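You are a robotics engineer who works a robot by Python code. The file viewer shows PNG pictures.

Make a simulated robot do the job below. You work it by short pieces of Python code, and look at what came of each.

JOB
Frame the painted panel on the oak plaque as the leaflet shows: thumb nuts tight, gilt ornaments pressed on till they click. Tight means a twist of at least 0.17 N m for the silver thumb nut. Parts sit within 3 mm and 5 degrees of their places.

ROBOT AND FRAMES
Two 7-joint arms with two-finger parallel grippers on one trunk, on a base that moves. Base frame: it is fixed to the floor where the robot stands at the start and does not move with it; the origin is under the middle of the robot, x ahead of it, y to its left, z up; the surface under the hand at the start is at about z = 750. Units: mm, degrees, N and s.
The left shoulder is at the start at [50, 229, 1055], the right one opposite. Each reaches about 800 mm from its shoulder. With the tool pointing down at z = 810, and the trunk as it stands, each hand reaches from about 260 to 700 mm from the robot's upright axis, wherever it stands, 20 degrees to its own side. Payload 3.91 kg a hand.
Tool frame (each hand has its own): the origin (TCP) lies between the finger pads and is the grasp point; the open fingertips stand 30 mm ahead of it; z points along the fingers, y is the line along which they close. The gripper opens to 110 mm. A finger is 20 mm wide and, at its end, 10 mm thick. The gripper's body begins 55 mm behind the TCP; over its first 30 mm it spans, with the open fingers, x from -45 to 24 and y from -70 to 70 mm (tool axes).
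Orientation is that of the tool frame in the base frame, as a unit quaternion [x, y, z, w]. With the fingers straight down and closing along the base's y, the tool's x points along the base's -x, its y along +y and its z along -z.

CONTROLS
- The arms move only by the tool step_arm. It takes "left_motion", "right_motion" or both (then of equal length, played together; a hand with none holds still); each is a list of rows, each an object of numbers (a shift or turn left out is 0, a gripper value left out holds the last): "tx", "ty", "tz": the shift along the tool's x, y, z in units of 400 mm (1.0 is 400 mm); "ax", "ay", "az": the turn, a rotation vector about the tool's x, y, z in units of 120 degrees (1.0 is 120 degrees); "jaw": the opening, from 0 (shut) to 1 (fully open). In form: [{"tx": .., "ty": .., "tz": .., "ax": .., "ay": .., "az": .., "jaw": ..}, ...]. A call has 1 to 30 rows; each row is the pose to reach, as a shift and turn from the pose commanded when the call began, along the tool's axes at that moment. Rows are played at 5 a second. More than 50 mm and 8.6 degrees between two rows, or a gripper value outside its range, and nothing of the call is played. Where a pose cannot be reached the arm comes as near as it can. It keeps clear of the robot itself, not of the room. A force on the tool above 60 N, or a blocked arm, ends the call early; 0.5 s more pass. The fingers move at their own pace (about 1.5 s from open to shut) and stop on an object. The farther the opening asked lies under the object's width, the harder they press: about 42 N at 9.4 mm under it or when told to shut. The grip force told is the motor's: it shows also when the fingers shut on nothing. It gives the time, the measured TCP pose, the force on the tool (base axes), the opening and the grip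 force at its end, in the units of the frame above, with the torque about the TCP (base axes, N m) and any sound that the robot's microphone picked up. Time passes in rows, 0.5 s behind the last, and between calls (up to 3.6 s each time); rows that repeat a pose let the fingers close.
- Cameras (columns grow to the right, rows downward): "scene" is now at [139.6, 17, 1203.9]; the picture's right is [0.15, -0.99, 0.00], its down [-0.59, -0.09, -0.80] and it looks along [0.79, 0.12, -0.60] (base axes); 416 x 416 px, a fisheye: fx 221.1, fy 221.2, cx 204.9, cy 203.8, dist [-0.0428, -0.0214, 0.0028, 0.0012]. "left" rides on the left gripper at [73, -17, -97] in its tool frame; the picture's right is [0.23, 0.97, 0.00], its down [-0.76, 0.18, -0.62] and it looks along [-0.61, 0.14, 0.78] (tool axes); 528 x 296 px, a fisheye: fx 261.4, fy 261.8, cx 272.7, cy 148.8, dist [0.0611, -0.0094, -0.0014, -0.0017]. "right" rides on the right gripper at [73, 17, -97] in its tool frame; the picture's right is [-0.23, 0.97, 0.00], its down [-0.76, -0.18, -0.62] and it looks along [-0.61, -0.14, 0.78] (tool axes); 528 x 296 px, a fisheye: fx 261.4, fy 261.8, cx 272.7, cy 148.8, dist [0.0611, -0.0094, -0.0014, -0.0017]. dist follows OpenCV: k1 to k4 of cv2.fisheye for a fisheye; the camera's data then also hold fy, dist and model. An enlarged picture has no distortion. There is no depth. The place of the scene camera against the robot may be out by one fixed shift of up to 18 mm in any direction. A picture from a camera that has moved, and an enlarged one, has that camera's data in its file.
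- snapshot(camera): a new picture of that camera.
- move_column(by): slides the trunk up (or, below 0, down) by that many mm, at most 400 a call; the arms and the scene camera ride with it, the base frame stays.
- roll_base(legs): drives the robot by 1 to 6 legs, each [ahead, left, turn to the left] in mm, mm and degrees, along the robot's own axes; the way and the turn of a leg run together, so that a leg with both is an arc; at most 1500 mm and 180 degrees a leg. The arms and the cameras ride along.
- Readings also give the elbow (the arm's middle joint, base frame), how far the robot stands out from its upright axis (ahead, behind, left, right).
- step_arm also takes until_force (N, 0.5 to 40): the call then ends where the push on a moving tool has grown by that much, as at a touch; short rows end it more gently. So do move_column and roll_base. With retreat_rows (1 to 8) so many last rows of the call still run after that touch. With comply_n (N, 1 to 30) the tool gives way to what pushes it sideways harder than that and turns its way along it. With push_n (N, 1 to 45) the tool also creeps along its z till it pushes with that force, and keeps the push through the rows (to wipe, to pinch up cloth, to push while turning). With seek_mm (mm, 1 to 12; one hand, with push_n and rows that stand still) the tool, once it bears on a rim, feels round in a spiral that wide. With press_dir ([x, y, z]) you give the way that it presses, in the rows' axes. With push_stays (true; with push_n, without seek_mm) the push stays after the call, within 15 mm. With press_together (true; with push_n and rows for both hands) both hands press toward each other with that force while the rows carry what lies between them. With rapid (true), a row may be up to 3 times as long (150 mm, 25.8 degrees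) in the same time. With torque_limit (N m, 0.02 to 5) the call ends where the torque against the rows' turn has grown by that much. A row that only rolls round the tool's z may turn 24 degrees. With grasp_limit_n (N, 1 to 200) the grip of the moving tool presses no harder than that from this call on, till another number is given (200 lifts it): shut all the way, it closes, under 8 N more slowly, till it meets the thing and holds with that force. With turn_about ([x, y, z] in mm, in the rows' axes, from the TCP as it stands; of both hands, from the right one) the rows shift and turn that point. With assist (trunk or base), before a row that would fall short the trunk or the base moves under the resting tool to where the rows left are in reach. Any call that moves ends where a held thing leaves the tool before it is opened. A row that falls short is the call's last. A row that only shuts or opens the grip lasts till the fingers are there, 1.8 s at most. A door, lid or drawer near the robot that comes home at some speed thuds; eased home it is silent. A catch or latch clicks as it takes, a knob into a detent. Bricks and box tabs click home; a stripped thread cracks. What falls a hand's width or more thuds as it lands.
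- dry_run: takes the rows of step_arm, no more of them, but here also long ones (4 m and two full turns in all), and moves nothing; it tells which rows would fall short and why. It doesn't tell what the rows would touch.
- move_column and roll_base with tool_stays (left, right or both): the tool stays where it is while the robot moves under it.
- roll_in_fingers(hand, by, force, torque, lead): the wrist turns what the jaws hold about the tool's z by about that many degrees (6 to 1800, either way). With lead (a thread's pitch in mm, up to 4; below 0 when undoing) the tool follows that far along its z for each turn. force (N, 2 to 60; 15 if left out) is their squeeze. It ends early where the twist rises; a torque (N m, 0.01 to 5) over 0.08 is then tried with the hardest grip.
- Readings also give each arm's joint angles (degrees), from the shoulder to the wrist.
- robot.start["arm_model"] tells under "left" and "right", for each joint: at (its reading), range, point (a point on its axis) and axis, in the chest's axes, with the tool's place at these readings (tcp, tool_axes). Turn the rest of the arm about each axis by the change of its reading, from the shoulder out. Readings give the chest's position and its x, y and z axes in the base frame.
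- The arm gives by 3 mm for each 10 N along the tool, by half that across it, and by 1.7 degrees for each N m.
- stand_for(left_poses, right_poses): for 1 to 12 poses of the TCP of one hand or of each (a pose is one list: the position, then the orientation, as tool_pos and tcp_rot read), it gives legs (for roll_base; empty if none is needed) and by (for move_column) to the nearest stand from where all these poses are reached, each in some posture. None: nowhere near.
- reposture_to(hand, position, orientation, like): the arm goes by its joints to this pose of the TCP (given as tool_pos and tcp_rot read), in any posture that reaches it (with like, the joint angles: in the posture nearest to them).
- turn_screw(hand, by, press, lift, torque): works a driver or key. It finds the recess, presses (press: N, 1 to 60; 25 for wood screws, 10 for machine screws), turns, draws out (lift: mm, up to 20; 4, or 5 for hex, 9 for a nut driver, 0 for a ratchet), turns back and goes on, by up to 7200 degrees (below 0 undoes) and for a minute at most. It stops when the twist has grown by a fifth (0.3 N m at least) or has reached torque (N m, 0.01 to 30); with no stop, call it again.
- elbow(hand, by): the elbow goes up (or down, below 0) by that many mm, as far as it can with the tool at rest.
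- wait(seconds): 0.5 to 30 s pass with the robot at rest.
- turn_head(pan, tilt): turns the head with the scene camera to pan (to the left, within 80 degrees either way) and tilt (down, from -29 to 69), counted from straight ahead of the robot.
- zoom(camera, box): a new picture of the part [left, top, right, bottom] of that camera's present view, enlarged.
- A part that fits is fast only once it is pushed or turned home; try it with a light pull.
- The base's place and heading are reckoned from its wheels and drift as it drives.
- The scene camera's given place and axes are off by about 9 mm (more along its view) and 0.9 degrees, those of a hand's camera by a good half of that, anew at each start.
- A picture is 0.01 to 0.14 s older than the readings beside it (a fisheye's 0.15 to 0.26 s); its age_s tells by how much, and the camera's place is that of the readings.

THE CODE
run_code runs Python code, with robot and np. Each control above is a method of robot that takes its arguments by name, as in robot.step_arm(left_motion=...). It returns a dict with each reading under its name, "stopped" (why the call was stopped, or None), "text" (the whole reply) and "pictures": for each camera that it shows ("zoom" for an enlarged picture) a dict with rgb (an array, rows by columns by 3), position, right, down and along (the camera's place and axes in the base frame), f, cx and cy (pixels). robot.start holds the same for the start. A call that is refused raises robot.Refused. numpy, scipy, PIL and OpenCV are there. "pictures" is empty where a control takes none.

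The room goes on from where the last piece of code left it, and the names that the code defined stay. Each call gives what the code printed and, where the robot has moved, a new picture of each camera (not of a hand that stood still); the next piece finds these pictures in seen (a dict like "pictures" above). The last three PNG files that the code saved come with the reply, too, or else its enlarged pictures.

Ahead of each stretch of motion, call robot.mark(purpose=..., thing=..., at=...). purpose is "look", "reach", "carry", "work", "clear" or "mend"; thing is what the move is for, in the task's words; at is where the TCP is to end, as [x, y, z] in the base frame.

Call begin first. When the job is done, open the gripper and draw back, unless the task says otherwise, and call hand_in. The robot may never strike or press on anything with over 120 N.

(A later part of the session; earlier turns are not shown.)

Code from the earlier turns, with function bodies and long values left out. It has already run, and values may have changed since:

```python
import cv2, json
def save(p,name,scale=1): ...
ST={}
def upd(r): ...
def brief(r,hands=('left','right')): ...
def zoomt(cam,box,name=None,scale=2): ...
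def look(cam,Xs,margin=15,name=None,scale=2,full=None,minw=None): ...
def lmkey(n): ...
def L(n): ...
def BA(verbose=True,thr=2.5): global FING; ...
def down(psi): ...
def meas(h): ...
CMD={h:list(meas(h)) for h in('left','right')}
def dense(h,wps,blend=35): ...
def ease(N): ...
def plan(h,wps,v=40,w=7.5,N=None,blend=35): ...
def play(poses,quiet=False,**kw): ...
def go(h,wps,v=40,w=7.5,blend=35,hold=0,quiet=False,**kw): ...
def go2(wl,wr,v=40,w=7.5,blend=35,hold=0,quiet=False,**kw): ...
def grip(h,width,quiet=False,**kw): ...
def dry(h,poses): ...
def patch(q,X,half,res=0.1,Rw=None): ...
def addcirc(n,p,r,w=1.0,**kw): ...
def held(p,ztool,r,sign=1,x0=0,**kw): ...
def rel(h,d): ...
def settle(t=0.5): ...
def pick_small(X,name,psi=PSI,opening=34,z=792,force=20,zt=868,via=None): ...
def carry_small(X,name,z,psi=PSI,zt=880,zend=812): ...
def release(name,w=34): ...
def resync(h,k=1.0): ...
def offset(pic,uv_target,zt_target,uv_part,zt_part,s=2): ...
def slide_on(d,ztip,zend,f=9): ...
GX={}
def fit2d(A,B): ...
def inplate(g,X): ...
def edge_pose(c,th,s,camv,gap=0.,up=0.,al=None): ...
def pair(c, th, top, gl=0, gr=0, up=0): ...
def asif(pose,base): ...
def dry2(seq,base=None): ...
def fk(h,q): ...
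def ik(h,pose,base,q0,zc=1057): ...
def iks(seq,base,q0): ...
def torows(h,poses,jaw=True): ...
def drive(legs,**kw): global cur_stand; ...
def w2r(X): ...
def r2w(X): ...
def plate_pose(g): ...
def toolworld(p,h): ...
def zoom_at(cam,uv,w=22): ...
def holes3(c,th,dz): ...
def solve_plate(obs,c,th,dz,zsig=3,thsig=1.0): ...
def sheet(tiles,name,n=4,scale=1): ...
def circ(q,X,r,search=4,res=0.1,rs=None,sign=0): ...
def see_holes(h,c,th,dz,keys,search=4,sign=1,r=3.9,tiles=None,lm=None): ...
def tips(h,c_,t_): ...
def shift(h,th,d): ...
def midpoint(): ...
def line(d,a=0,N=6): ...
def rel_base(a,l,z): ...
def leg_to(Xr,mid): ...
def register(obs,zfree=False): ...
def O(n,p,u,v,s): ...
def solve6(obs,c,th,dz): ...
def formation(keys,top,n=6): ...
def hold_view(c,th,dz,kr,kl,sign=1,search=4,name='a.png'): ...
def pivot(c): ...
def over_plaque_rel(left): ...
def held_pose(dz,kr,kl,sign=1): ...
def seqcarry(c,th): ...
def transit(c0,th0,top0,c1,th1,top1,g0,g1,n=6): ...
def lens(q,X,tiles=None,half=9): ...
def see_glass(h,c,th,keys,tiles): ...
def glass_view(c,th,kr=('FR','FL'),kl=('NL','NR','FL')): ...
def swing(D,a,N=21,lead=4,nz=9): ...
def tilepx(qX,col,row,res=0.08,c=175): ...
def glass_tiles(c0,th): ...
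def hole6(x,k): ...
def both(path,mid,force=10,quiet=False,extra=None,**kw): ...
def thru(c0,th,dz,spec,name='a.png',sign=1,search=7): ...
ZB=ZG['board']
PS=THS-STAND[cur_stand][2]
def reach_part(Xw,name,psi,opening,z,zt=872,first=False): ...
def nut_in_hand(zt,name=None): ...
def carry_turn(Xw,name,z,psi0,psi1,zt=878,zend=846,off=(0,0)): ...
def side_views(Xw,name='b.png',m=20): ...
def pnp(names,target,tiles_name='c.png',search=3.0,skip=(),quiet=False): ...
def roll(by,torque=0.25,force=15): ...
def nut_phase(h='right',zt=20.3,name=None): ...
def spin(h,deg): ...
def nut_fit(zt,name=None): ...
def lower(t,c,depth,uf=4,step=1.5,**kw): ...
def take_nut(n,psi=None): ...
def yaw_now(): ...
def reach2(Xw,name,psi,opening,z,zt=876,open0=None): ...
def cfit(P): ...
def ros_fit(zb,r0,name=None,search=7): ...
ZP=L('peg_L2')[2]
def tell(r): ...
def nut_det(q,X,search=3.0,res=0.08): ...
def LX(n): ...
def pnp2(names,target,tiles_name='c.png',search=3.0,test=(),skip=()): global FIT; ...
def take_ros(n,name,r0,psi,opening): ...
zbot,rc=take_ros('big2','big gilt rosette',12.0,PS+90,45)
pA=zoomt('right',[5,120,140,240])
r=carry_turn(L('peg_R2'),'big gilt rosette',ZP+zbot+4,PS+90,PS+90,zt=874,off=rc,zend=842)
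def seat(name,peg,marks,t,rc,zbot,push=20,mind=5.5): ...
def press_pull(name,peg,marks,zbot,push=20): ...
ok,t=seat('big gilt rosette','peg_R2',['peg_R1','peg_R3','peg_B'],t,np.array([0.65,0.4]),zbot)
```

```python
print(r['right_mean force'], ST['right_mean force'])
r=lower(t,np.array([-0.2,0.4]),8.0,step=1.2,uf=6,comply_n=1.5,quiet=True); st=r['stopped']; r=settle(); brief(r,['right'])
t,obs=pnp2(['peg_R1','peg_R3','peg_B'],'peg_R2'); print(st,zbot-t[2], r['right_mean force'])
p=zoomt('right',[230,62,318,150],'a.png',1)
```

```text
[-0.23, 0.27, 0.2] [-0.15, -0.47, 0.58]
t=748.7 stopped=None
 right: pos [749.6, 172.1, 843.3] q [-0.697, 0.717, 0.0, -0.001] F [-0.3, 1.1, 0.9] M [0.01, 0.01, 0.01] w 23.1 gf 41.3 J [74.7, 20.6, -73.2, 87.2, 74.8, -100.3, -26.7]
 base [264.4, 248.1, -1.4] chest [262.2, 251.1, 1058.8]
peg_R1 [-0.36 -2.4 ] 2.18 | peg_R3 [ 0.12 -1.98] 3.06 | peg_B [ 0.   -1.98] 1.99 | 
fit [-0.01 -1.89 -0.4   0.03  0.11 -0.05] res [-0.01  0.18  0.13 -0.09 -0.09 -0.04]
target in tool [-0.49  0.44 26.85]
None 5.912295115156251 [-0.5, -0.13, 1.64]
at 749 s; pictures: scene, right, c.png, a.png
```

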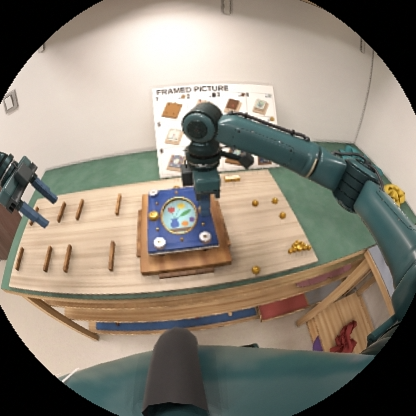

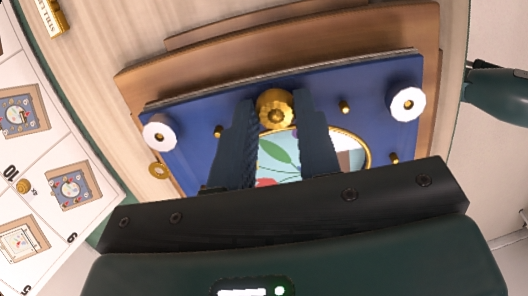

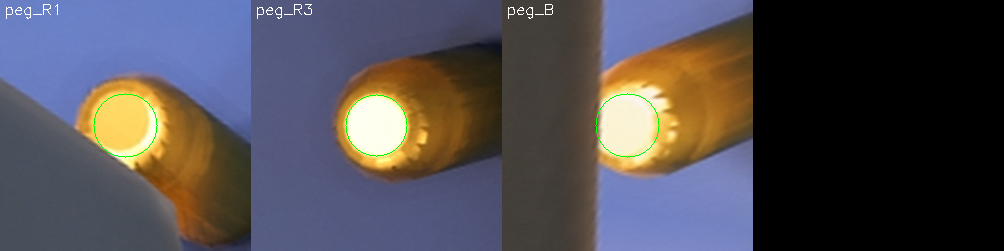

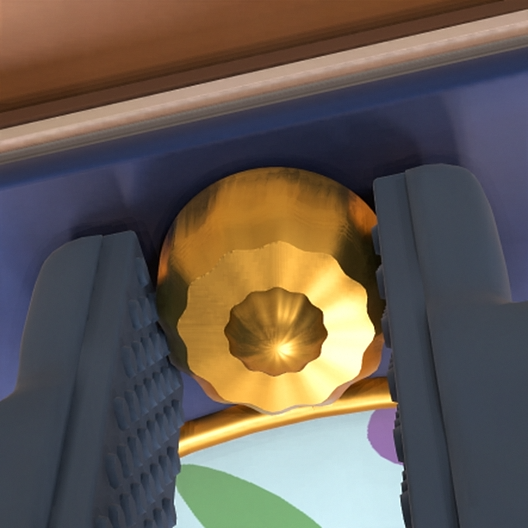

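```python
ok,t=press_pull('big gilt rosette','peg_R2',['peg_R1','peg_R3','N_NR'],zbot); print(ok)
```

```text
time_s: 750.6
right_tool_pos: [748.2, 172.5, 842.3]
right_force: [-6.6, -2.5, 19.5]
right_mean force: [-4.68, -2.29, 17.21]
right_moment: [-0.04, 0.14, -0.02]
right_gripper_width: 23.1
right_finger_force: 41.6
right joints allow a turn about the tool's z of: [200.0, -140.0]
heard: snap
time_s: 751.7
right_tool_pos: [748.2, 172.6, 842.3]
right_force: [-1.3, 1.3, -0.6]
right_mean force: [-0.59, 0.35, -0.44]
right_moment: [0.01, -0.04, -0.01]
right_gripper_width: 23.1
right_finger_force: 42.1
right joints allow a turn about the tool's z of: [200.0, -140.0]
time_s: 752.4
right_tool_pos: [748.3, 172.6, 842.4]
right_force: [-1.4, -1.2, -5.3]
right_mean force: [-1.07, -1.68, -4.68]
right_moment: [-0.02, -0.07, 0.02]
right_gripper_width: 23.1
right_finger_force: 42.6
right joints allow a turn about the tool's z of: [200.0, -140.0]
peg_R1 [-0.96 -1.14] 2.1 | peg_R3 [-0.78 -1.44] 3.06 | N_NR [-0.64 -1.68] 2.39 | 
fit [-0.85 -1.12 -0.35 -0.   -0.06  0.11] res [-0.01 -0.08  0.   -0.01  0.    0.1 ]
target in tool [-0.79 -0.05 25.9 ]
pull -4.68 depth on the peg 6.86
False
at 752 s; pictures: scene, c.png
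```

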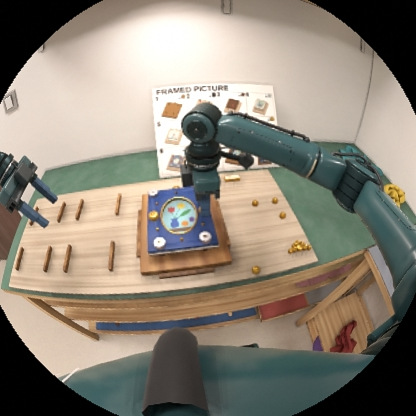

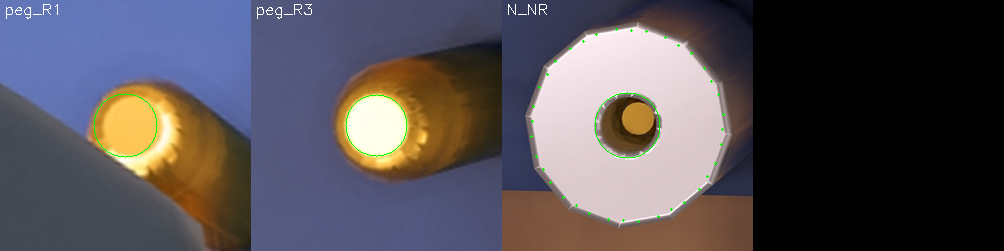

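```python
def nut_det(q,X,search=3.0,res=0.08):
    half=13.2+search+1; im,d=patch(q,X,half,res); g=cv2.GaussianBlur(np.sqrt(im.astype(np.float32)+4),(0,0),1.0)
    gx=cv2.Sobel(g,cv2.CV_32F,1,0);gy=cv2.Sobel(g,cv2.CV_32F,0,1); c=len(d)//2; m=int(search/res)
    v=X-q['position']; sh=v[:2]/abs(v[2])
    def acc(Pts,Ns):
        A=np.zeros((2*m+1,2*m+1),np.float32)
        for (x,y),(nx,ny) in zip(Pts,Ns):
            oy=int(round(-x/res));ox=int(round(-y/res)); sl=(slice(c+oy-m,c+oy+m+1),slice(c+ox-m,c+ox+m+1))
            A+=np.sqrt(np.linalg.norm(gy[sl]*nx+gx[sl]*ny,axis=2))
        return A/len(Pts)
    a=np.linspace(0,2*np.pi,36,endpoint=False); N=np.c_[np.cos(a),np.sin(a)]
    A0=acc(N*4.0,N)*0.35+acc(N*3.3-sh*0.7,N)*0.35+acc(N*2.0-sh*1.9,N)*0.3; best=None
    for ph in np.arange(0,30,2.0):
        P=[];Ns=[]
        for k in range(12):
            b=np.radians(ph+30*k); n=np.array([np.cos(b),np.sin(b)]); tt=np.array([-n[1],n[0]])
            for s in(-1.8,0,1.8): P.append(n*11.5+tt*s);Ns.append(n); P.append(n*12.1+tt*s-sh*0.6);Ns.append(n)
        A=cv2.GaussianBlur(acc(P,Ns)+A0,(0,0),1); i,j=np.unravel_index(A.argmax(),A.shape)
        if best is None or A[i,j]>best[1]*2: best=(np.array([X[0]+d[c+i-m],X[1]+d[c+j-m],X[2]]),A[i,j]/2,P)
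    return best
t,obs=pnp2(['peg_R1','peg_R3'],'peg_R2',test=['N_FR','N_NR'])
r=release('big gilt rosette',34); resync('right'); r=settle()
pl=look('left',[L('peg_L2'),L('peg_R2')],margin=22,name='a.png',scale=2)
p=zoomt('right',[230,62,318,150],'b.png',1)
```

```text
peg_R1 [-0.96 -1.14] 2.1 | peg_R3 [-0.78 -1.44] 3.05 | N_FR [-0.32 -0.96] 2.21 | N_NR [-0.64 -1.68] 2.58 | 
fit [-0.83 -1.05 -0.36 -0.01 -0.03  0.06] res [-0.01 -0.07  0.    0.09]
  test N_FR [0.74 0.19] view [0.76 0.56]
  test N_NR [ 0.01 -0.27] view [-0.46  0.69]
target in tool [-0.86 -0.06 25.91]
at 754 s; pictures: scene, right, c.png, a.png, b.png
```

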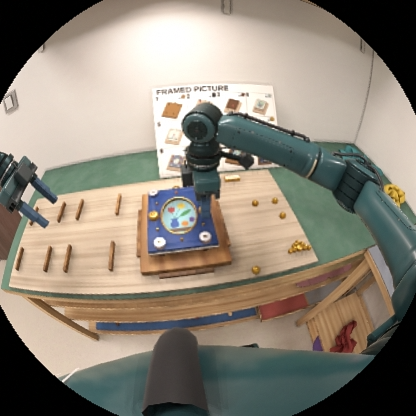

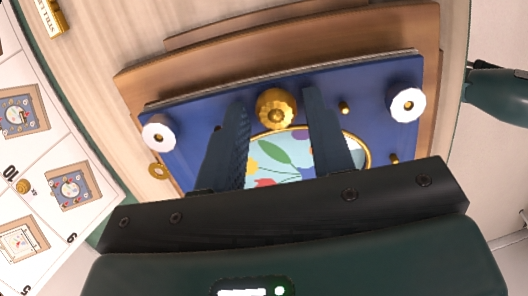

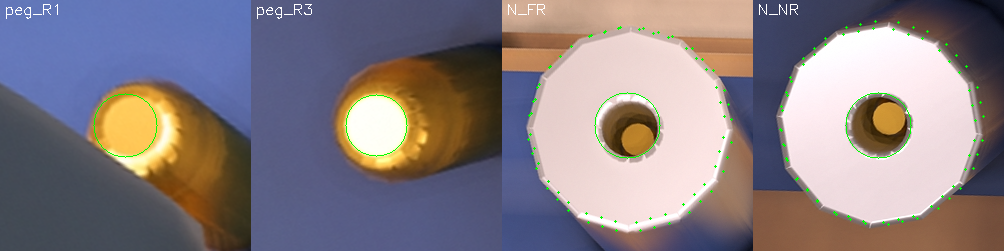

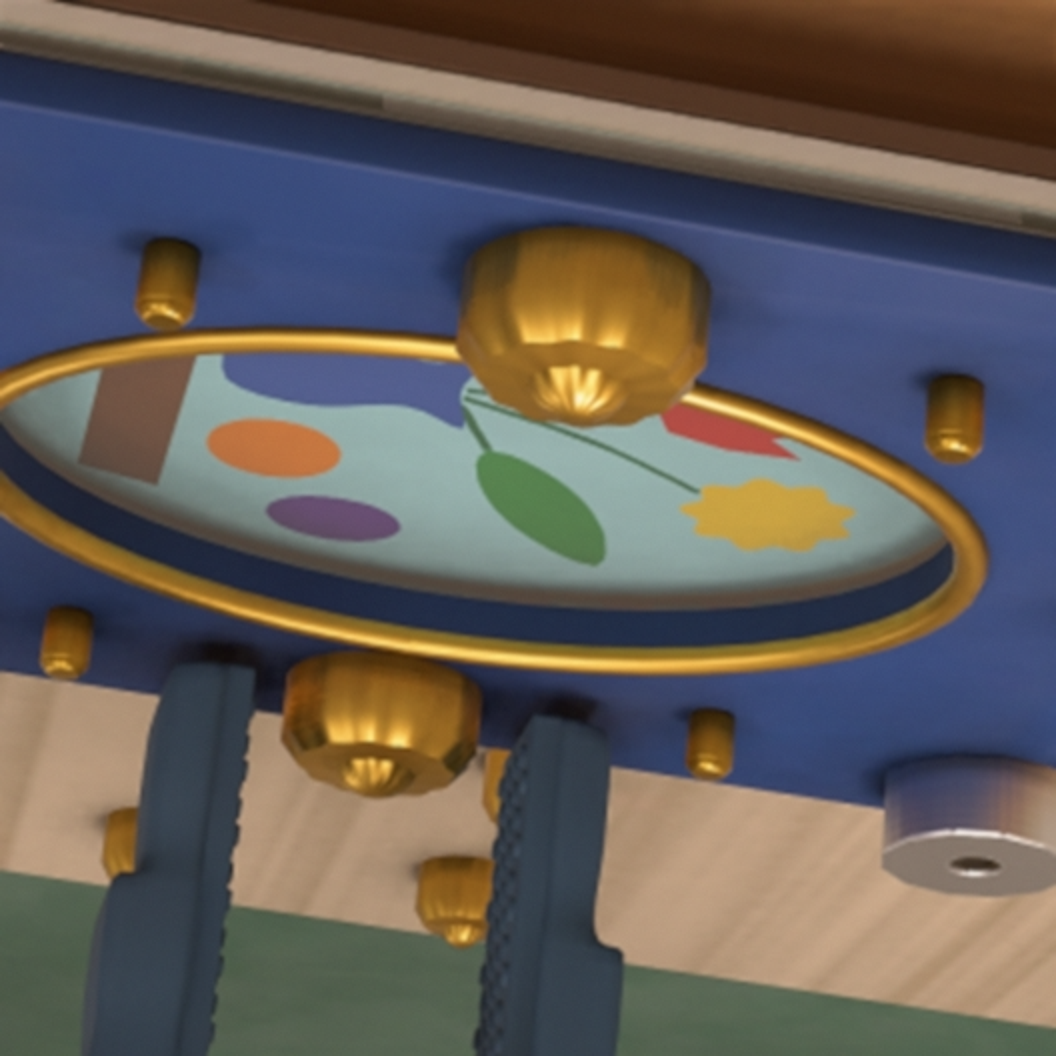

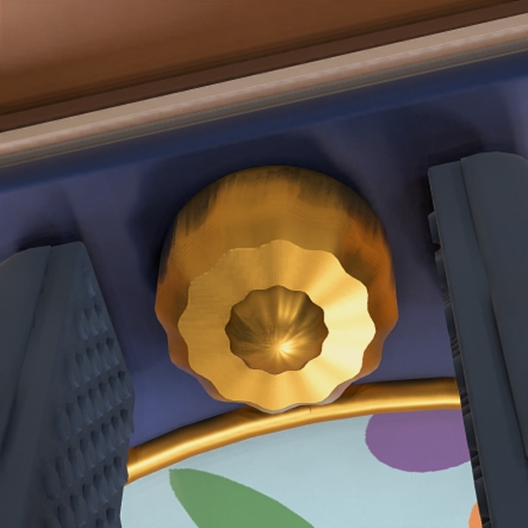

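```python
NUTOFF={'N_FR':np.array([0.6,0.25]),'N_NR':np.array([0,-0.25]),'N_FL':np.array([0.1,0.35]),'N_NL':np.array([0,-0.55])}
r=reach2(GX['ros4'],'small gilt rosette',PS+65,39,ZB+35.0,zt=872)
zb=meas('right')[0][2]-ZB; c=ros_fit(zb,9.0,'b.png'); p=zoomt('right',[230,62,318,150],'a.png',1.5)
```

```text
t=756.6 stopped=None
 right: pos [793.6, 19.0, 793.5] q [-0.527, 0.85, 0.003, 0.001] F [-0.8, 0.5, 0.6] M [0.0, 0.0, 0.01] w 39.1 gf 0.0 J [69.1, 36.1, -70.3, 79.7, 72.5, -93.6, -25.1]
 base [264.4, 248.1, -1.4] chest [261.5, 250.8, 1058.3]
rosette base [1.9  0.65] score 0.25
at 757 s; pictures: scene, right, b.png, a.png
```

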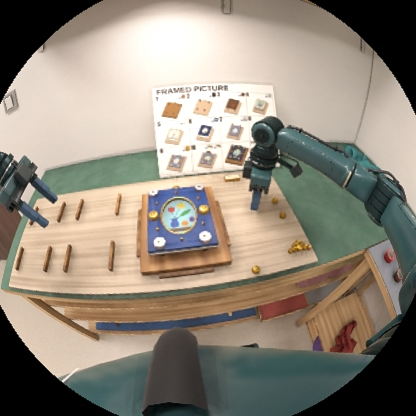

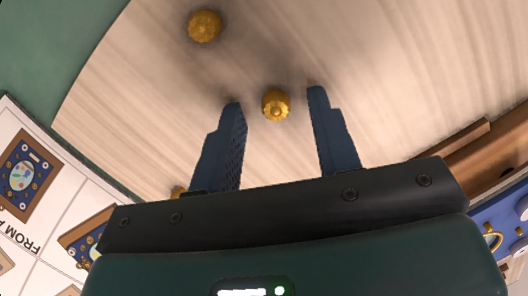

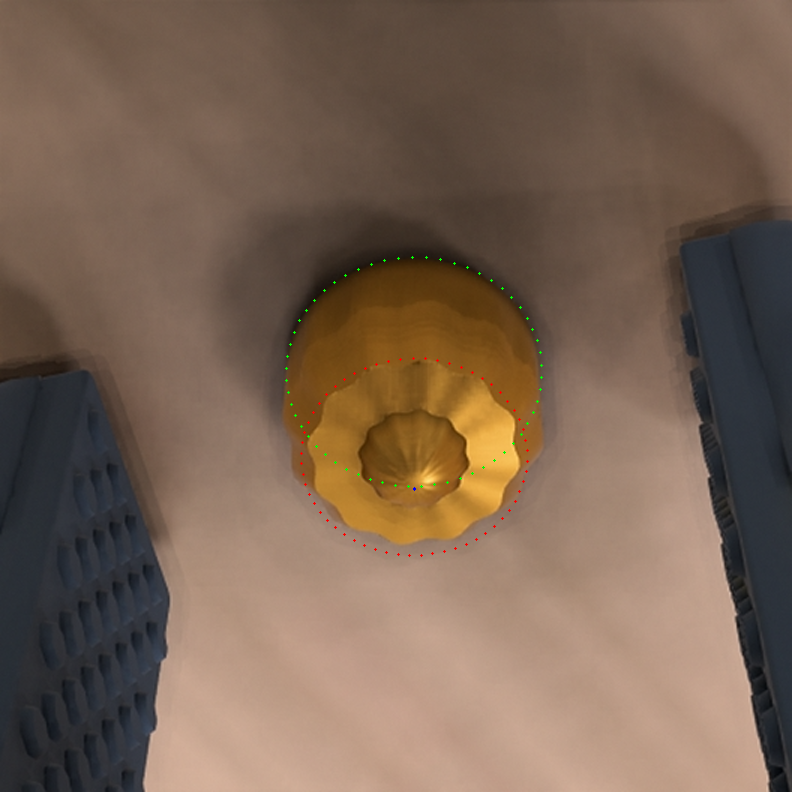

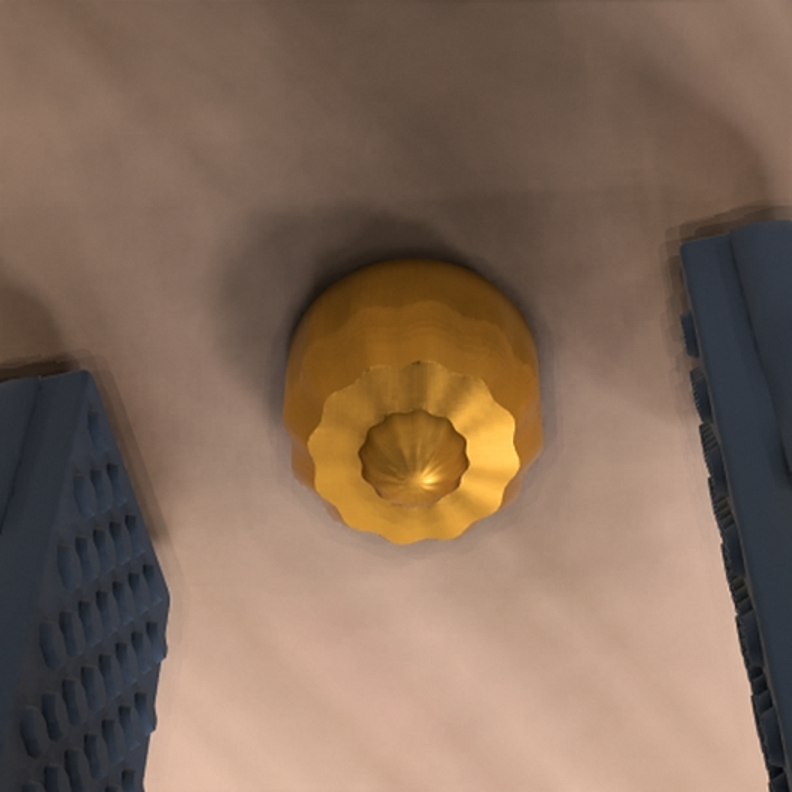

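```python
def close_on(c,zb,r0):
    P=rel('right',[c[0]-1.0,c[1],zb-32.5])
    r=play({'right':[(P,CMD['right'][1],(2*r0+7)/110)]},quiet=True)
    r=grip('right',0,quiet=True); r=settle(); brief(r,['right'])
    zb=meas('right')[0][2]-ZB; c=ros_fit(zb,r0,'a.png',3.5); print('zbot',zb); return zb,c
c=ros_fit(zb,8.75)
zbot,c=close_on(c,zb,8.75)
assert 14<ST['right_gripper_width']<19 and np.abs(c).max()<3
rc=np.array([c[0]-1.2,0.1])
r=carry_turn(L('peg_L1'),'small gilt rosette',ZP+zbot+4.5,PS+65,PS+65,zt=874,off=rc,zend=842)
t,obs=pnp2(['peg_T','peg_L3','peg_R1','peg_B'],'peg_L1',test=['N_FL','N_NL'])
c2=ros_fit(zbot,8.75,'b.png',3.5)
```

```text
rosette base [2.35 0.7 ] score 0.25
t=758.8 stopped=None
 right: pos [792.1, 18.7, 792.1] q [-0.524, 0.852, 0.003, 0.0] F [0.0, -0.7, 0.5] M [0.01, -0.03, 0.0] w 16.7 gf 42.1 J [68.8, 36.3, -70.3, 80.0, 72.3, -93.3, -24.6]
 base [264.4, 248.1, -1.4] chest [261.5, 250.8, 1058.3]
rosette base [0.5  0.15] score 0.244
zbot 34.060367630970404
t=762.1 stopped=None
 right: pos [790.8, 281.3, 856.2] q [-0.528, 0.849, -0.002, 0.001] F [0.3, 0.1, 0.1] M [-0.02, -0.05, -0.03] w 16.7 gf 42.0 J [78.7, -2.5, -72.2, 59.1, 70.4, -99.4, -7.1]
 base [264.4, 248.1, -1.4] chest [260.9, 250.5, 1057.6]
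peg_T [ 0.36 -1.8 ] 2.67 | peg_L3 [-0.48 -0.9 ] 2.68 | N_FL [-2.96 -1.2 ] 0.77 | 
fit [-0.19 -1.72  1.27 -0.    0.03 -0.13] res [ 0.05  0.08 -0.04 -0.07]
  test N_FL [-3.52  0.02] view [0.63 0.48]
target in tool [-0.33 -1.56 38.09]
rosette base [ 0.85 -0.  ] score 0.25
at 762 s; pictures: scene, right, a.png, c.png, b.png
```

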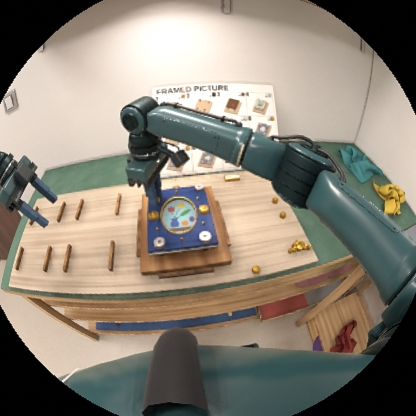

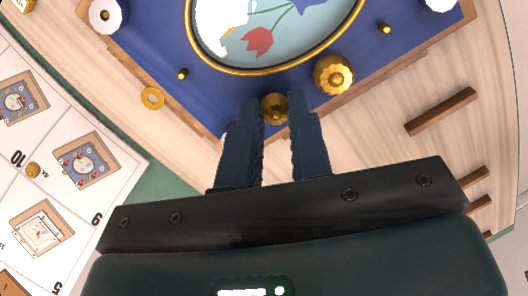

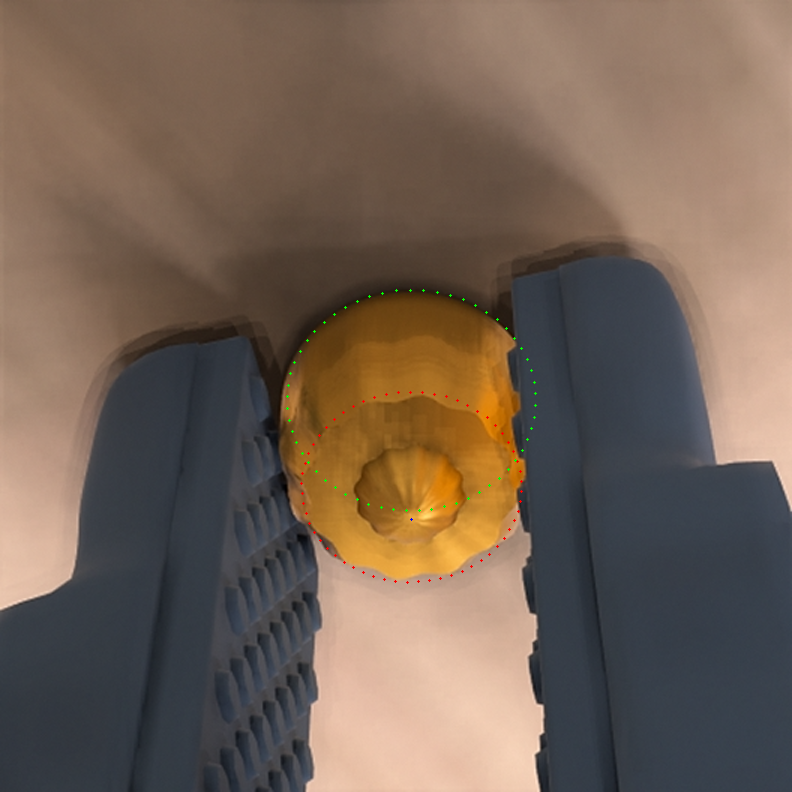

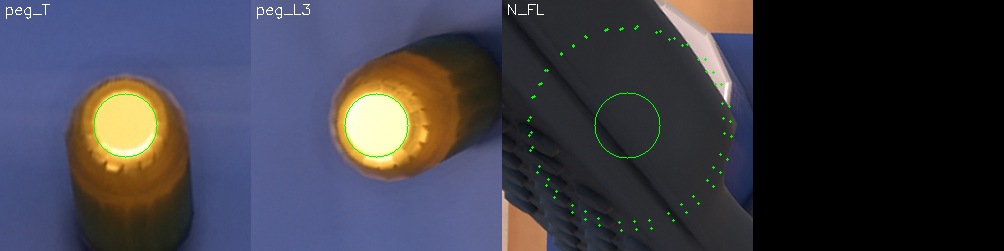

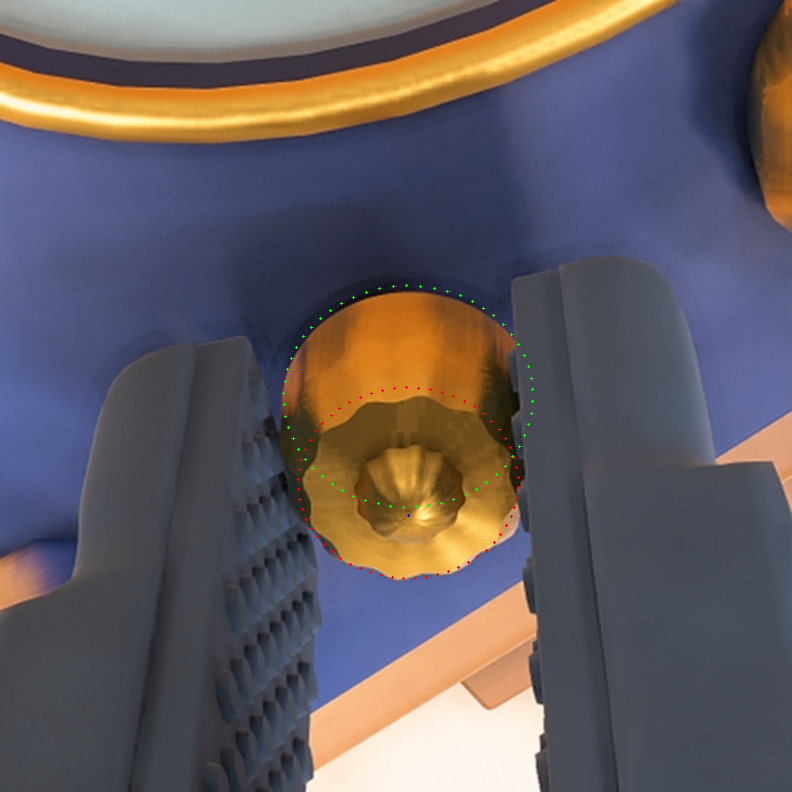

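```python
def press_pull(name,peg,marks,zbot,push=20):
    p=CMD['right'][0]; robot.mark(purpose='work',thing=name,at=[float(p[0]),float(p[1]),float(p[2]-1)])
    r=upd(robot.step_arm(right_motion=[{'tz':0.0}]*7,push_n=push)); tell(r); snapd='snap' in r['text'] or 'click' in r['text']
    if not snapd: print('NO SNAP'); resync('right'); return False,None
    up=0.5*r['right_force'][2]+2.6
    r=upd(robot.step_arm(right_motion=[{'tz':-up*f/400} for f in (0.45,0.8,1,1,1)])); tell(r)
    Fz=r['right_mean force'][2]
    if Fz>-1.5:
        up=0.42*(Fz+3.5)
        r=upd(robot.step_arm(right_motion=[{'tz':-up/400}]*3)); tell(r); Fz=r['right_mean force'][2]
    t,obs=pnp2(marks,peg); dep=zbot-t[2]; print('pull',Fz,'depth on the peg',round(dep,2)); resync('right')
    return (Fz<-1.5 and dep>6.3),t
def seat(name,peg,marks,t,rc,zbot,push=20,mind=4.5):
    r=lower(t,rc,t[2]-zbot+7.3,step=1.3,uf=6,comply_n=1.5,quiet=True); st=r['stopped']; r=settle(); brief(r,['right'])
    t,obs=pnp2(marks,peg); dep=zbot-t[2]; print('stop:',st,'| depth on the peg',round(dep,2),r['right_mean force'])
    if dep<mind: print('NOT DOWN YET'); return False,t
    return press_pull(name,peg,marks,zbot,push)
ok,t=seat('small gilt rosette','peg_L1',['peg_T','peg_L3'],t,np.array([-0.4,0.1]),zbot); print(ok)
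p=zoomt('right',[230,62,318,150],'a.png',1)
```

```text
t=765.1 stopped=None
 right: pos [793.2, 280.8, 844.6] q [-0.528, 0.849, -0.002, 0.001] F [-1.1, 0.1, -0.6] M [0.03, 0.01, -0.04] w 16.7 gf 42.2 J [77.7, -2.6, -72.6, 58.3, 69.7, -98.2, -7.7]
 base [264.4, 248.1, -1.4] chest [260.9, 250.5, 1057.6]
peg_T [ 1.08 -1.98] 2.53 | peg_L3 [ 0.12 -1.08] 2.74 | 
fit [ 0.44 -1.93  1.29  0.    0.03 -0.12] res [ 0.05  0.07 -0.03 -0.06]
target in tool [ 0.19  0.1  26.46]
stop: None | depth on the peg 7.6 [-0.07, 0.29, -0.27]
time_s: 766.7
right_tool_pos: [792.3, 281.1, 842.5]
right_force: [0.9, -0.2, 19.9]
right_mean force: [0.08, 0.27, 15.92]
right_moment: [-0.02, 0.05, -0.01]
right_gripper_width: 16.7
right_finger_force: 42.1
right joints allow a turn about the tool's z of: [190.0, -160.0]
heard: snap
time_s: 767.8
right_tool_pos: [792.7, 280.9, 842.6]
right_force: [-0.7, 2.3, -4.7]
right_mean force: [-0.75, 3.09, -4.27]
right_moment: [0.11, 0.05, 0.02]
right_gripper_width: 16.7
right_finger_force: 41.9
right joints allow a turn about the tool's z of: [190.0, -160.0]
peg_T [-0.12 -2.34] 2.54 | peg_L3 [-0.24 -1.2 ] 2.75 | 
fit [-0.08 -2.09  0.6   0.02  0.06 -0.32] res [ 0.06  0.15 -0.04 -0.12]
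target in tool [ 0.51 -0.12 25.15]
pull -4.27 depth on the peg 8.91
True
at 768 s; pictures: scene, right, c.png, a.png
```

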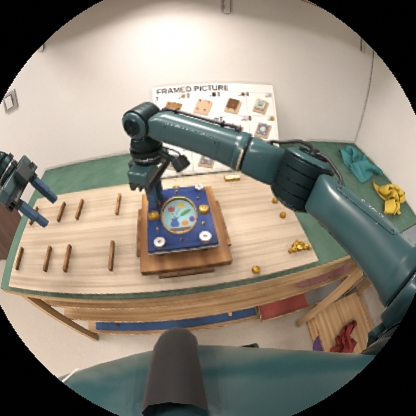

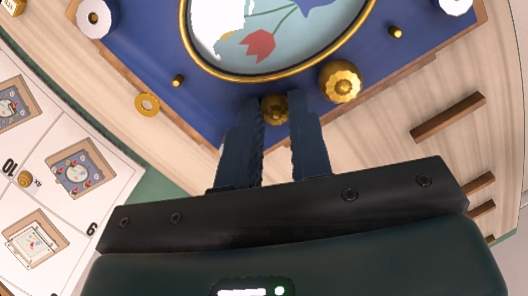

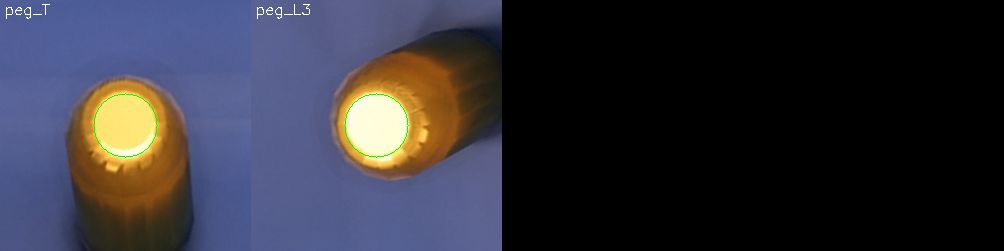

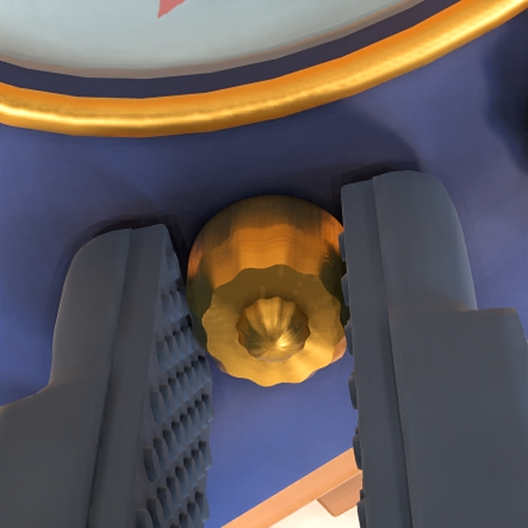

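```python
def fetch_small(n,peg,psi,marks,test=()):
    global zbot,rc,t
    r=reach2(GX[n],'small gilt rosette',psi,39,ZB+35.0,zt=872)
    zb=meas('right')[0][2]-ZB; c=ros_fit(zb,8.75,'b.png')
    assert np.abs(c).max()<6.6
    zbot,c=close_on(c+[0.5,0],zb,8.75)
    assert 14<ST['right_gripper_width']<19 and np.abs(c).max()<3.2
    rc=np.array([c[0]-0.5,0.05])
    r=carry_turn(L(peg),'small gilt rosette',ZP+zbot+4.5,psi,psi,zt=874,off=rc,zend=842)
    t,obs=pnp2(marks,peg,test=test)
r=release('small gilt rosette',25); resync('right')
fetch_small('ros3','peg_R1',PS+115,['peg_T','peg_R3','N_FR'],test=['N_NR'])
```

```text
t=772.5 stopped=None
 right: pos [786.6, -42.6, 796.4] q [0.834, -0.551, 0.005, 0.002] F [0.7, -0.1, -0.1] M [0.0, -0.02, 0.0] w 38.7 gf 0.2 J [68.9, 43.8, -70.3, 80.9, 73.7, -92.2, -80.6]
 base [264.4, 248.1, -1.4] chest [261.7, 249.0, 1060.4]
rosette base [ 2.1 -2.6] score 0.25
t=774.4 stopped=None
 right: pos [790.1, -45.4, 791.1] q [0.834, -0.551, 0.005, 0.002] F [0.6, -0.6, 0.2] M [0.0, 0.01, -0.01] w 16.6 gf 41.8 J [68.6, 43.2, -70.5, 79.6, 73.4, -91.6, -81.3]
 base [264.4, 248.1, -1.4] chest [261.7, 249.0, 1060.4]
rosette base [0.4  0.15] score 0.242
zbot 33.060367630970404
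t=777.6 stopped=None
 right: pos [791.8, 182.8, 854.1] q [0.837, -0.547, -0.002, -0.001] F [-0.2, 0.5, 0.2] M [0.01, 0.02, 0.01] w 16.6 gf 41.9 J [77.5, 14.6, -72.0, 73.7, 74.3, -100.2, -59.4]
 base [264.4, 248.1, -1.4] chest [261.7, 250.0, 1055.7]
peg_T [-0.06 -1.68] 2.08 | peg_R3 [-0.12 -1.32] 2.47 | N_FR [ 0.   -1.36] 2.93 | N_NR [ 0.16 -1.28] 2.57 | 
fit [-0.01 -1.35 -0.06 -0.05  0.05 -0.01] res [-0.02  0.13 -0.05 -0.04  0.06 -0.06]
  test N_NR [0.25 0.04] view [-0.98  0.57]
target in tool [ 2.08  2.75 37.3 ]
at 778 s; pictures: scene, right, b.png, a.png, c.png
```

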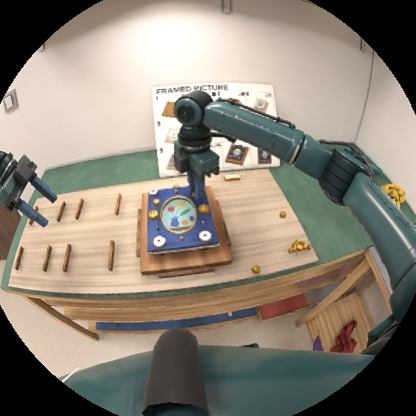

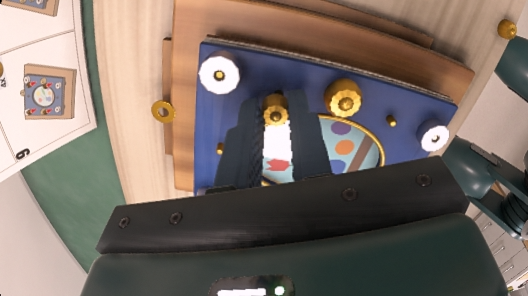

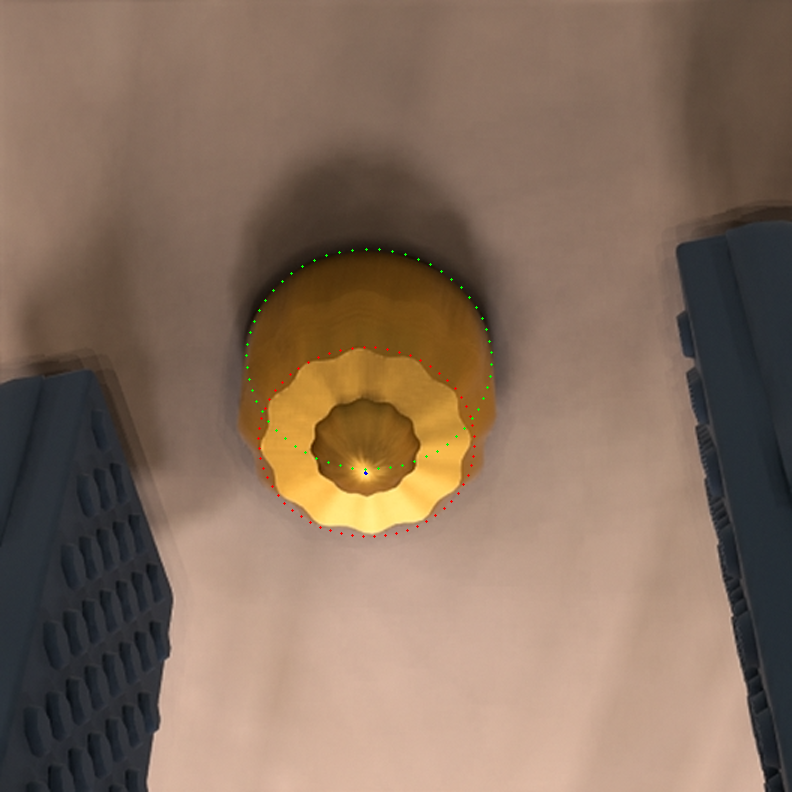

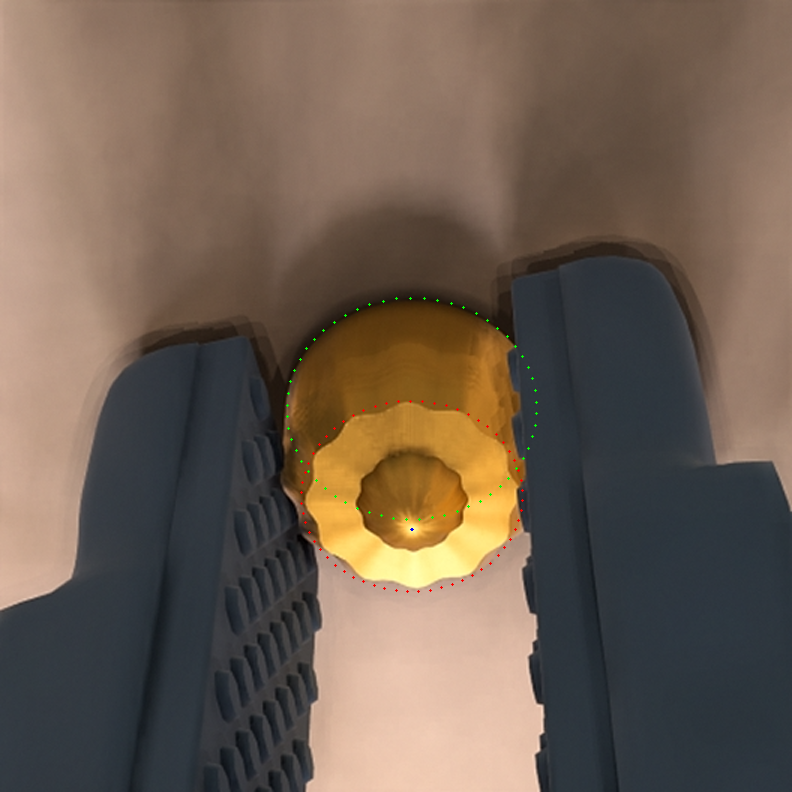

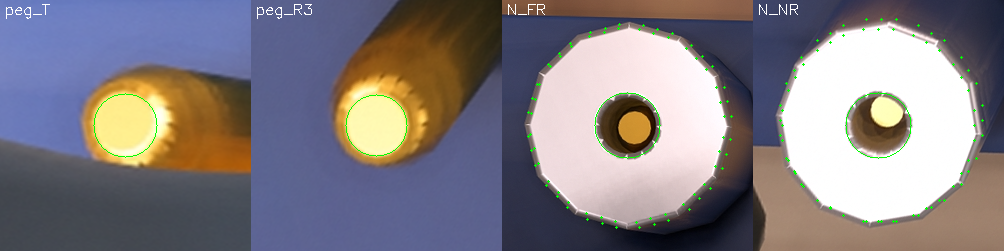

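```python
ok,t=seat('small gilt rosette','peg_R1',['peg_R3','N_FR','N_NR'],t,rc,zbot); print(ok)
p=zoomt('right',[230,62,318,150],'a.png',1)
```

```text
t=780.5 stopped=None
 right: pos [789.5, 178.9, 843.4] q [0.837, -0.547, -0.002, -0.001] F [0.7, -0.2, 0.6] M [0.03, -0.03, -0.03] w 16.6 gf 41.4 J [76.3, 15.3, -72.4, 74.4, 73.7, -99.3, -59.5]
 base [264.4, 248.1, -1.4] chest [261.7, 250.0, 1055.7]
peg_R3 [-0.84 -1.98] 2.51 | N_FR [-0.64 -2.  ] 2.81 | N_NR [-0.56 -1.84] 2.13 | 
fit [-0.68 -1.96  0.   -0.01 -0.01 -0.04] res [-0.22  0.03  0.04  0.02  0.13 -0.03]
target in tool [-0.33 -0.11 26.55]
stop: None | depth on the peg 6.51 [0.28, -0.16, 0.31]
time_s: 782.1
right_tool_pos: [790.7, 178.6, 841.3]
right_force: [-2.8, -2.7, 19.5]
right_mean force: [-2.04, -1.84, 16.22]
right_moment: [-0.14, 0.13, -0.02]
right_gripper_width: 16.6
right_finger_force: 41.8
right joints allow a turn about the tool's z of: [240.0, -110.0]
heard: snap
time_s: 783.5
right_tool_pos: [790.3, 180.0, 846.7]
right_force: [0.9, -1.1, 0.0]
right_mean force: [-0.46, -1.62, -2.72]
right_moment: [-0.05, 0.01, 0.0]
right_gripper_width: 16.6
right_finger_force: 41.8
right joints allow a turn about the tool's z of: [240.0, -110.0]
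heard: pop
peg_R3 [-1.56 -0.18] 2.5 | N_FR [ 0.  -0.4] 2.81 | N_NR [-1.68  0.  ] 2.38 | 
fit [-0.29 -1.07  1.44 -0.01  0.   -0.06] res [-0.27 -0.    0.06  0.03  0.13 -0.02]
target in tool [-0.3   0.36 28.41]
pull -2.72 depth on the peg 4.65
False
at 783 s; pictures: scene, right, c.png, a.png
```

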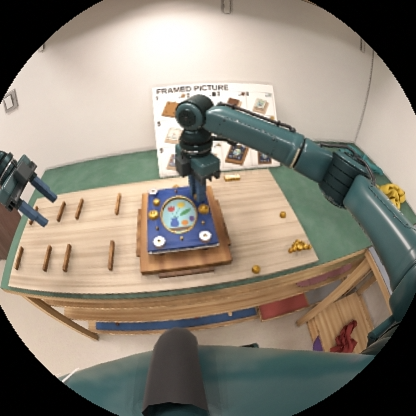

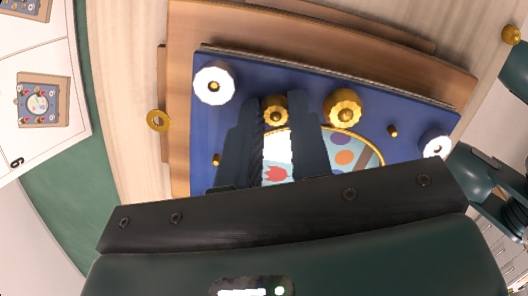

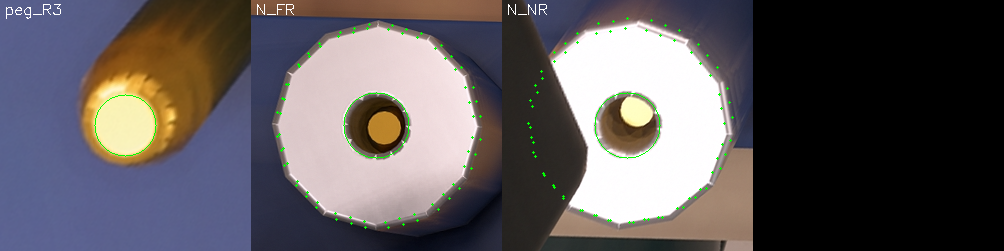

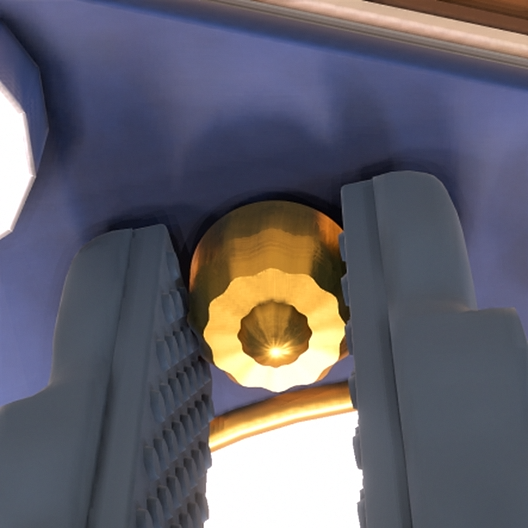

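```python
def press_pull(name,peg,marks,zbot,push=20,pull=2.3):
    p=CMD['right'][0]; robot.mark(purpose='work',thing=name,at=[float(p[0]),float(p[1]),float(p[2]-1)])
    r=upd(robot.step_arm(right_motion=[{'tz':0.0}]*7,push_n=push)); tell(r); snapd='snap' in r['text'] or 'click' in r['text']
    if not snapd: print('NO SNAP'); resync('right'); return False,None
    up=0.46*r['right_force'][2]
    r=upd(robot.step_arm(right_motion=[{'tz':-up*f/400} for f in (0.5,0.9,1,1,1)])); Fz=r['right_mean force'][2]; txt=r['text']; print('eased',Fz)
    for k in range(3):
        if Fz<-1.4 or 'pop' in txt: break
        up=(Fz+pull)/3.3
        r=upd(robot.step_arm(right_motion=[{'tz':-up/400}]*3)); Fz=r['right_mean force'][2]; txt+=r['text']; print('up',round(up,2),Fz)
    print([l for l in txt.split('\n') if l.startswith('heard')]); brief(r,['right'])
    t,obs=pnp2(marks,peg); dep=zbot-t[2]; print('pull',Fz,'depth on the peg',round(dep,2)); resync('right')
    return (Fz<-1.4 and dep>6.3 and 'pop' not in txt),t
p=CMD['right'][0]; robot.mark(purpose='mend',thing='small gilt rosette',at=[float(p[0]),float(p[1]),float(p[2]+8)])
r=go('right',[(p+[0,0,8],None,None)],v=20,quiet=True); r=settle(); brief(r,['right'])
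t,obs=pnp2(['peg_T','peg_R3','N_FR'],'peg_R1'); c=ros_fit(zbot,8.75,'a.png',3.5); print(zbot-t[2])
```

```text
t=784.6 stopped=None
 right: pos [790.4, 181.2, 852.1] q [0.837, -0.548, -0.002, -0.001] F [-0.3, -0.5, 0.8] M [-0.01, 0.02, -0.02] w 16.6 gf 42.2 J [77.0, 14.7, -71.9, 73.9, 73.9, -100.3, -59.4]
 base [264.4, 248.1, -1.4] chest [262.5, 249.9, 1055.7]
peg_T [-0.36 -1.14] 2.07 | peg_R3 [-0.72 -1.08] 2.48 | N_FR [-0.4 -1.2] 2.95 | 
fit [-0.42 -1.32  0.31 -0.02  0.03 -0.03] res [ 0.02  0.04 -0.03 -0.02 -0.   -0.  ]
target in tool [ 0.96  1.17 34.94]
rosette base [0.55 0.3 ] score 0.246
-1.8761861117349738
at 785 s; pictures: scene, right, c.png, a.png
```

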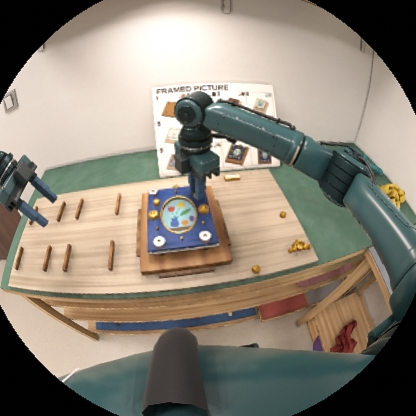

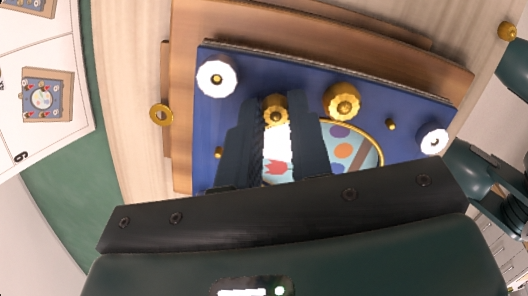

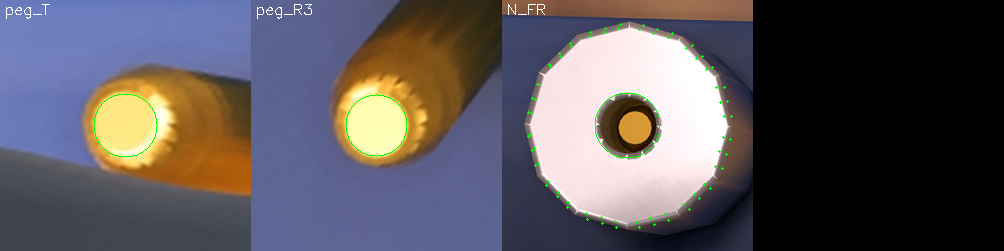

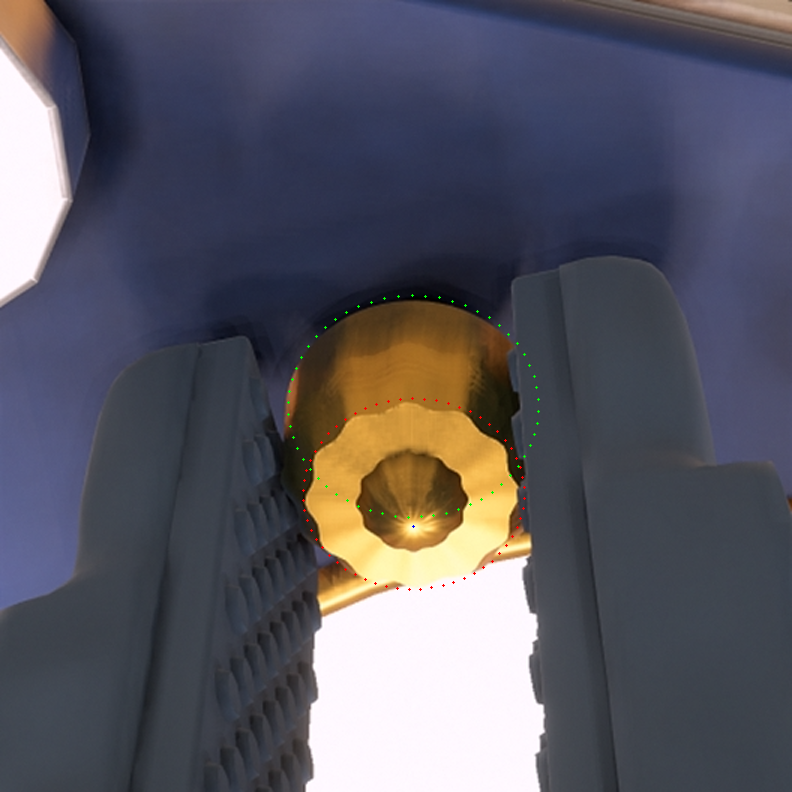

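```python
ok,t=seat('small gilt rosette','peg_R1',['peg_R3','N_FR'],t,np.array([-0.3,0.05]),zbot); print(ok)
p=zoomt('right',[230,62,318,150],'a.png',1)
```

```text
t=787.5 stopped=None
 right: pos [790.3, 177.4, 843.4] q [0.837, -0.548, -0.002, -0.001] F [-0.4, 0.4, 1.0] M [0.0, -0.01, 0.0] w 16.6 gf 42.4 J [76.2, 15.1, -72.1, 74.1, 73.3, -99.6, -59.6]
 base [264.4, 248.1, -1.4] chest [262.4, 249.9, 1055.7]
peg_R3 [-0.18 -2.99] 2.47 | N_FR [ 0.08 -2.96] 2.73 | 
fit [ 0.02 -3.09  0.24 -0.01  0.    0.02] res [-0.03  0.01  0.02  0.01]
target in tool [-0.72 -0.15 26.32]
stop: None | depth on the peg 6.74 [0.09, 0.33, 0.69]
time_s: 789.1
right_tool_pos: [789.8, 178.0, 843.3]
right_force: [-2.5, -2.7, 20.0]
right_mean force: [-1.64, -1.86, 16.16]
right_moment: [-0.13, 0.06, -0.02]
right_gripper_width: 16.6
right_finger_force: 41.9
right joints allow a turn about the tool's z of: [240.0, -110.0]
heard: snap
eased 3.77
up 1.84 0.17
up 0.75 -2.44
[]
t=791.6 stopped=None
 right: pos [789.9, 178.0, 843.3] q [0.836, -0.548, -0.001, 0.0] F [0.2, 0.6, -2.7] M [0.0, -0.06, -0.01] w 16.6 gf 41.5 J [76.0, 15.0, -72.0, 74.1, 73.1, -99.6, -59.6]
 base [264.4, 248.1, -1.4] chest [261.9, 249.9, 1055.2]
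 right joints allow a turn about the tool's z of: [240.0, -110.0]
peg_R3 [-1.38 -1.98] 2.52 | N_FR [-0.32 -2.24] 2.79 | 
fit [-0.5  -2.71  1.06 -0.    0.04 -0.02] res [-0.03 -0.03  0.02  0.05]
target in tool [-0.64  0.05 25.39]
pull -2.44 depth on the peg 7.67
True
at 792 s; pictures: scene, right, c.png, a.png
```

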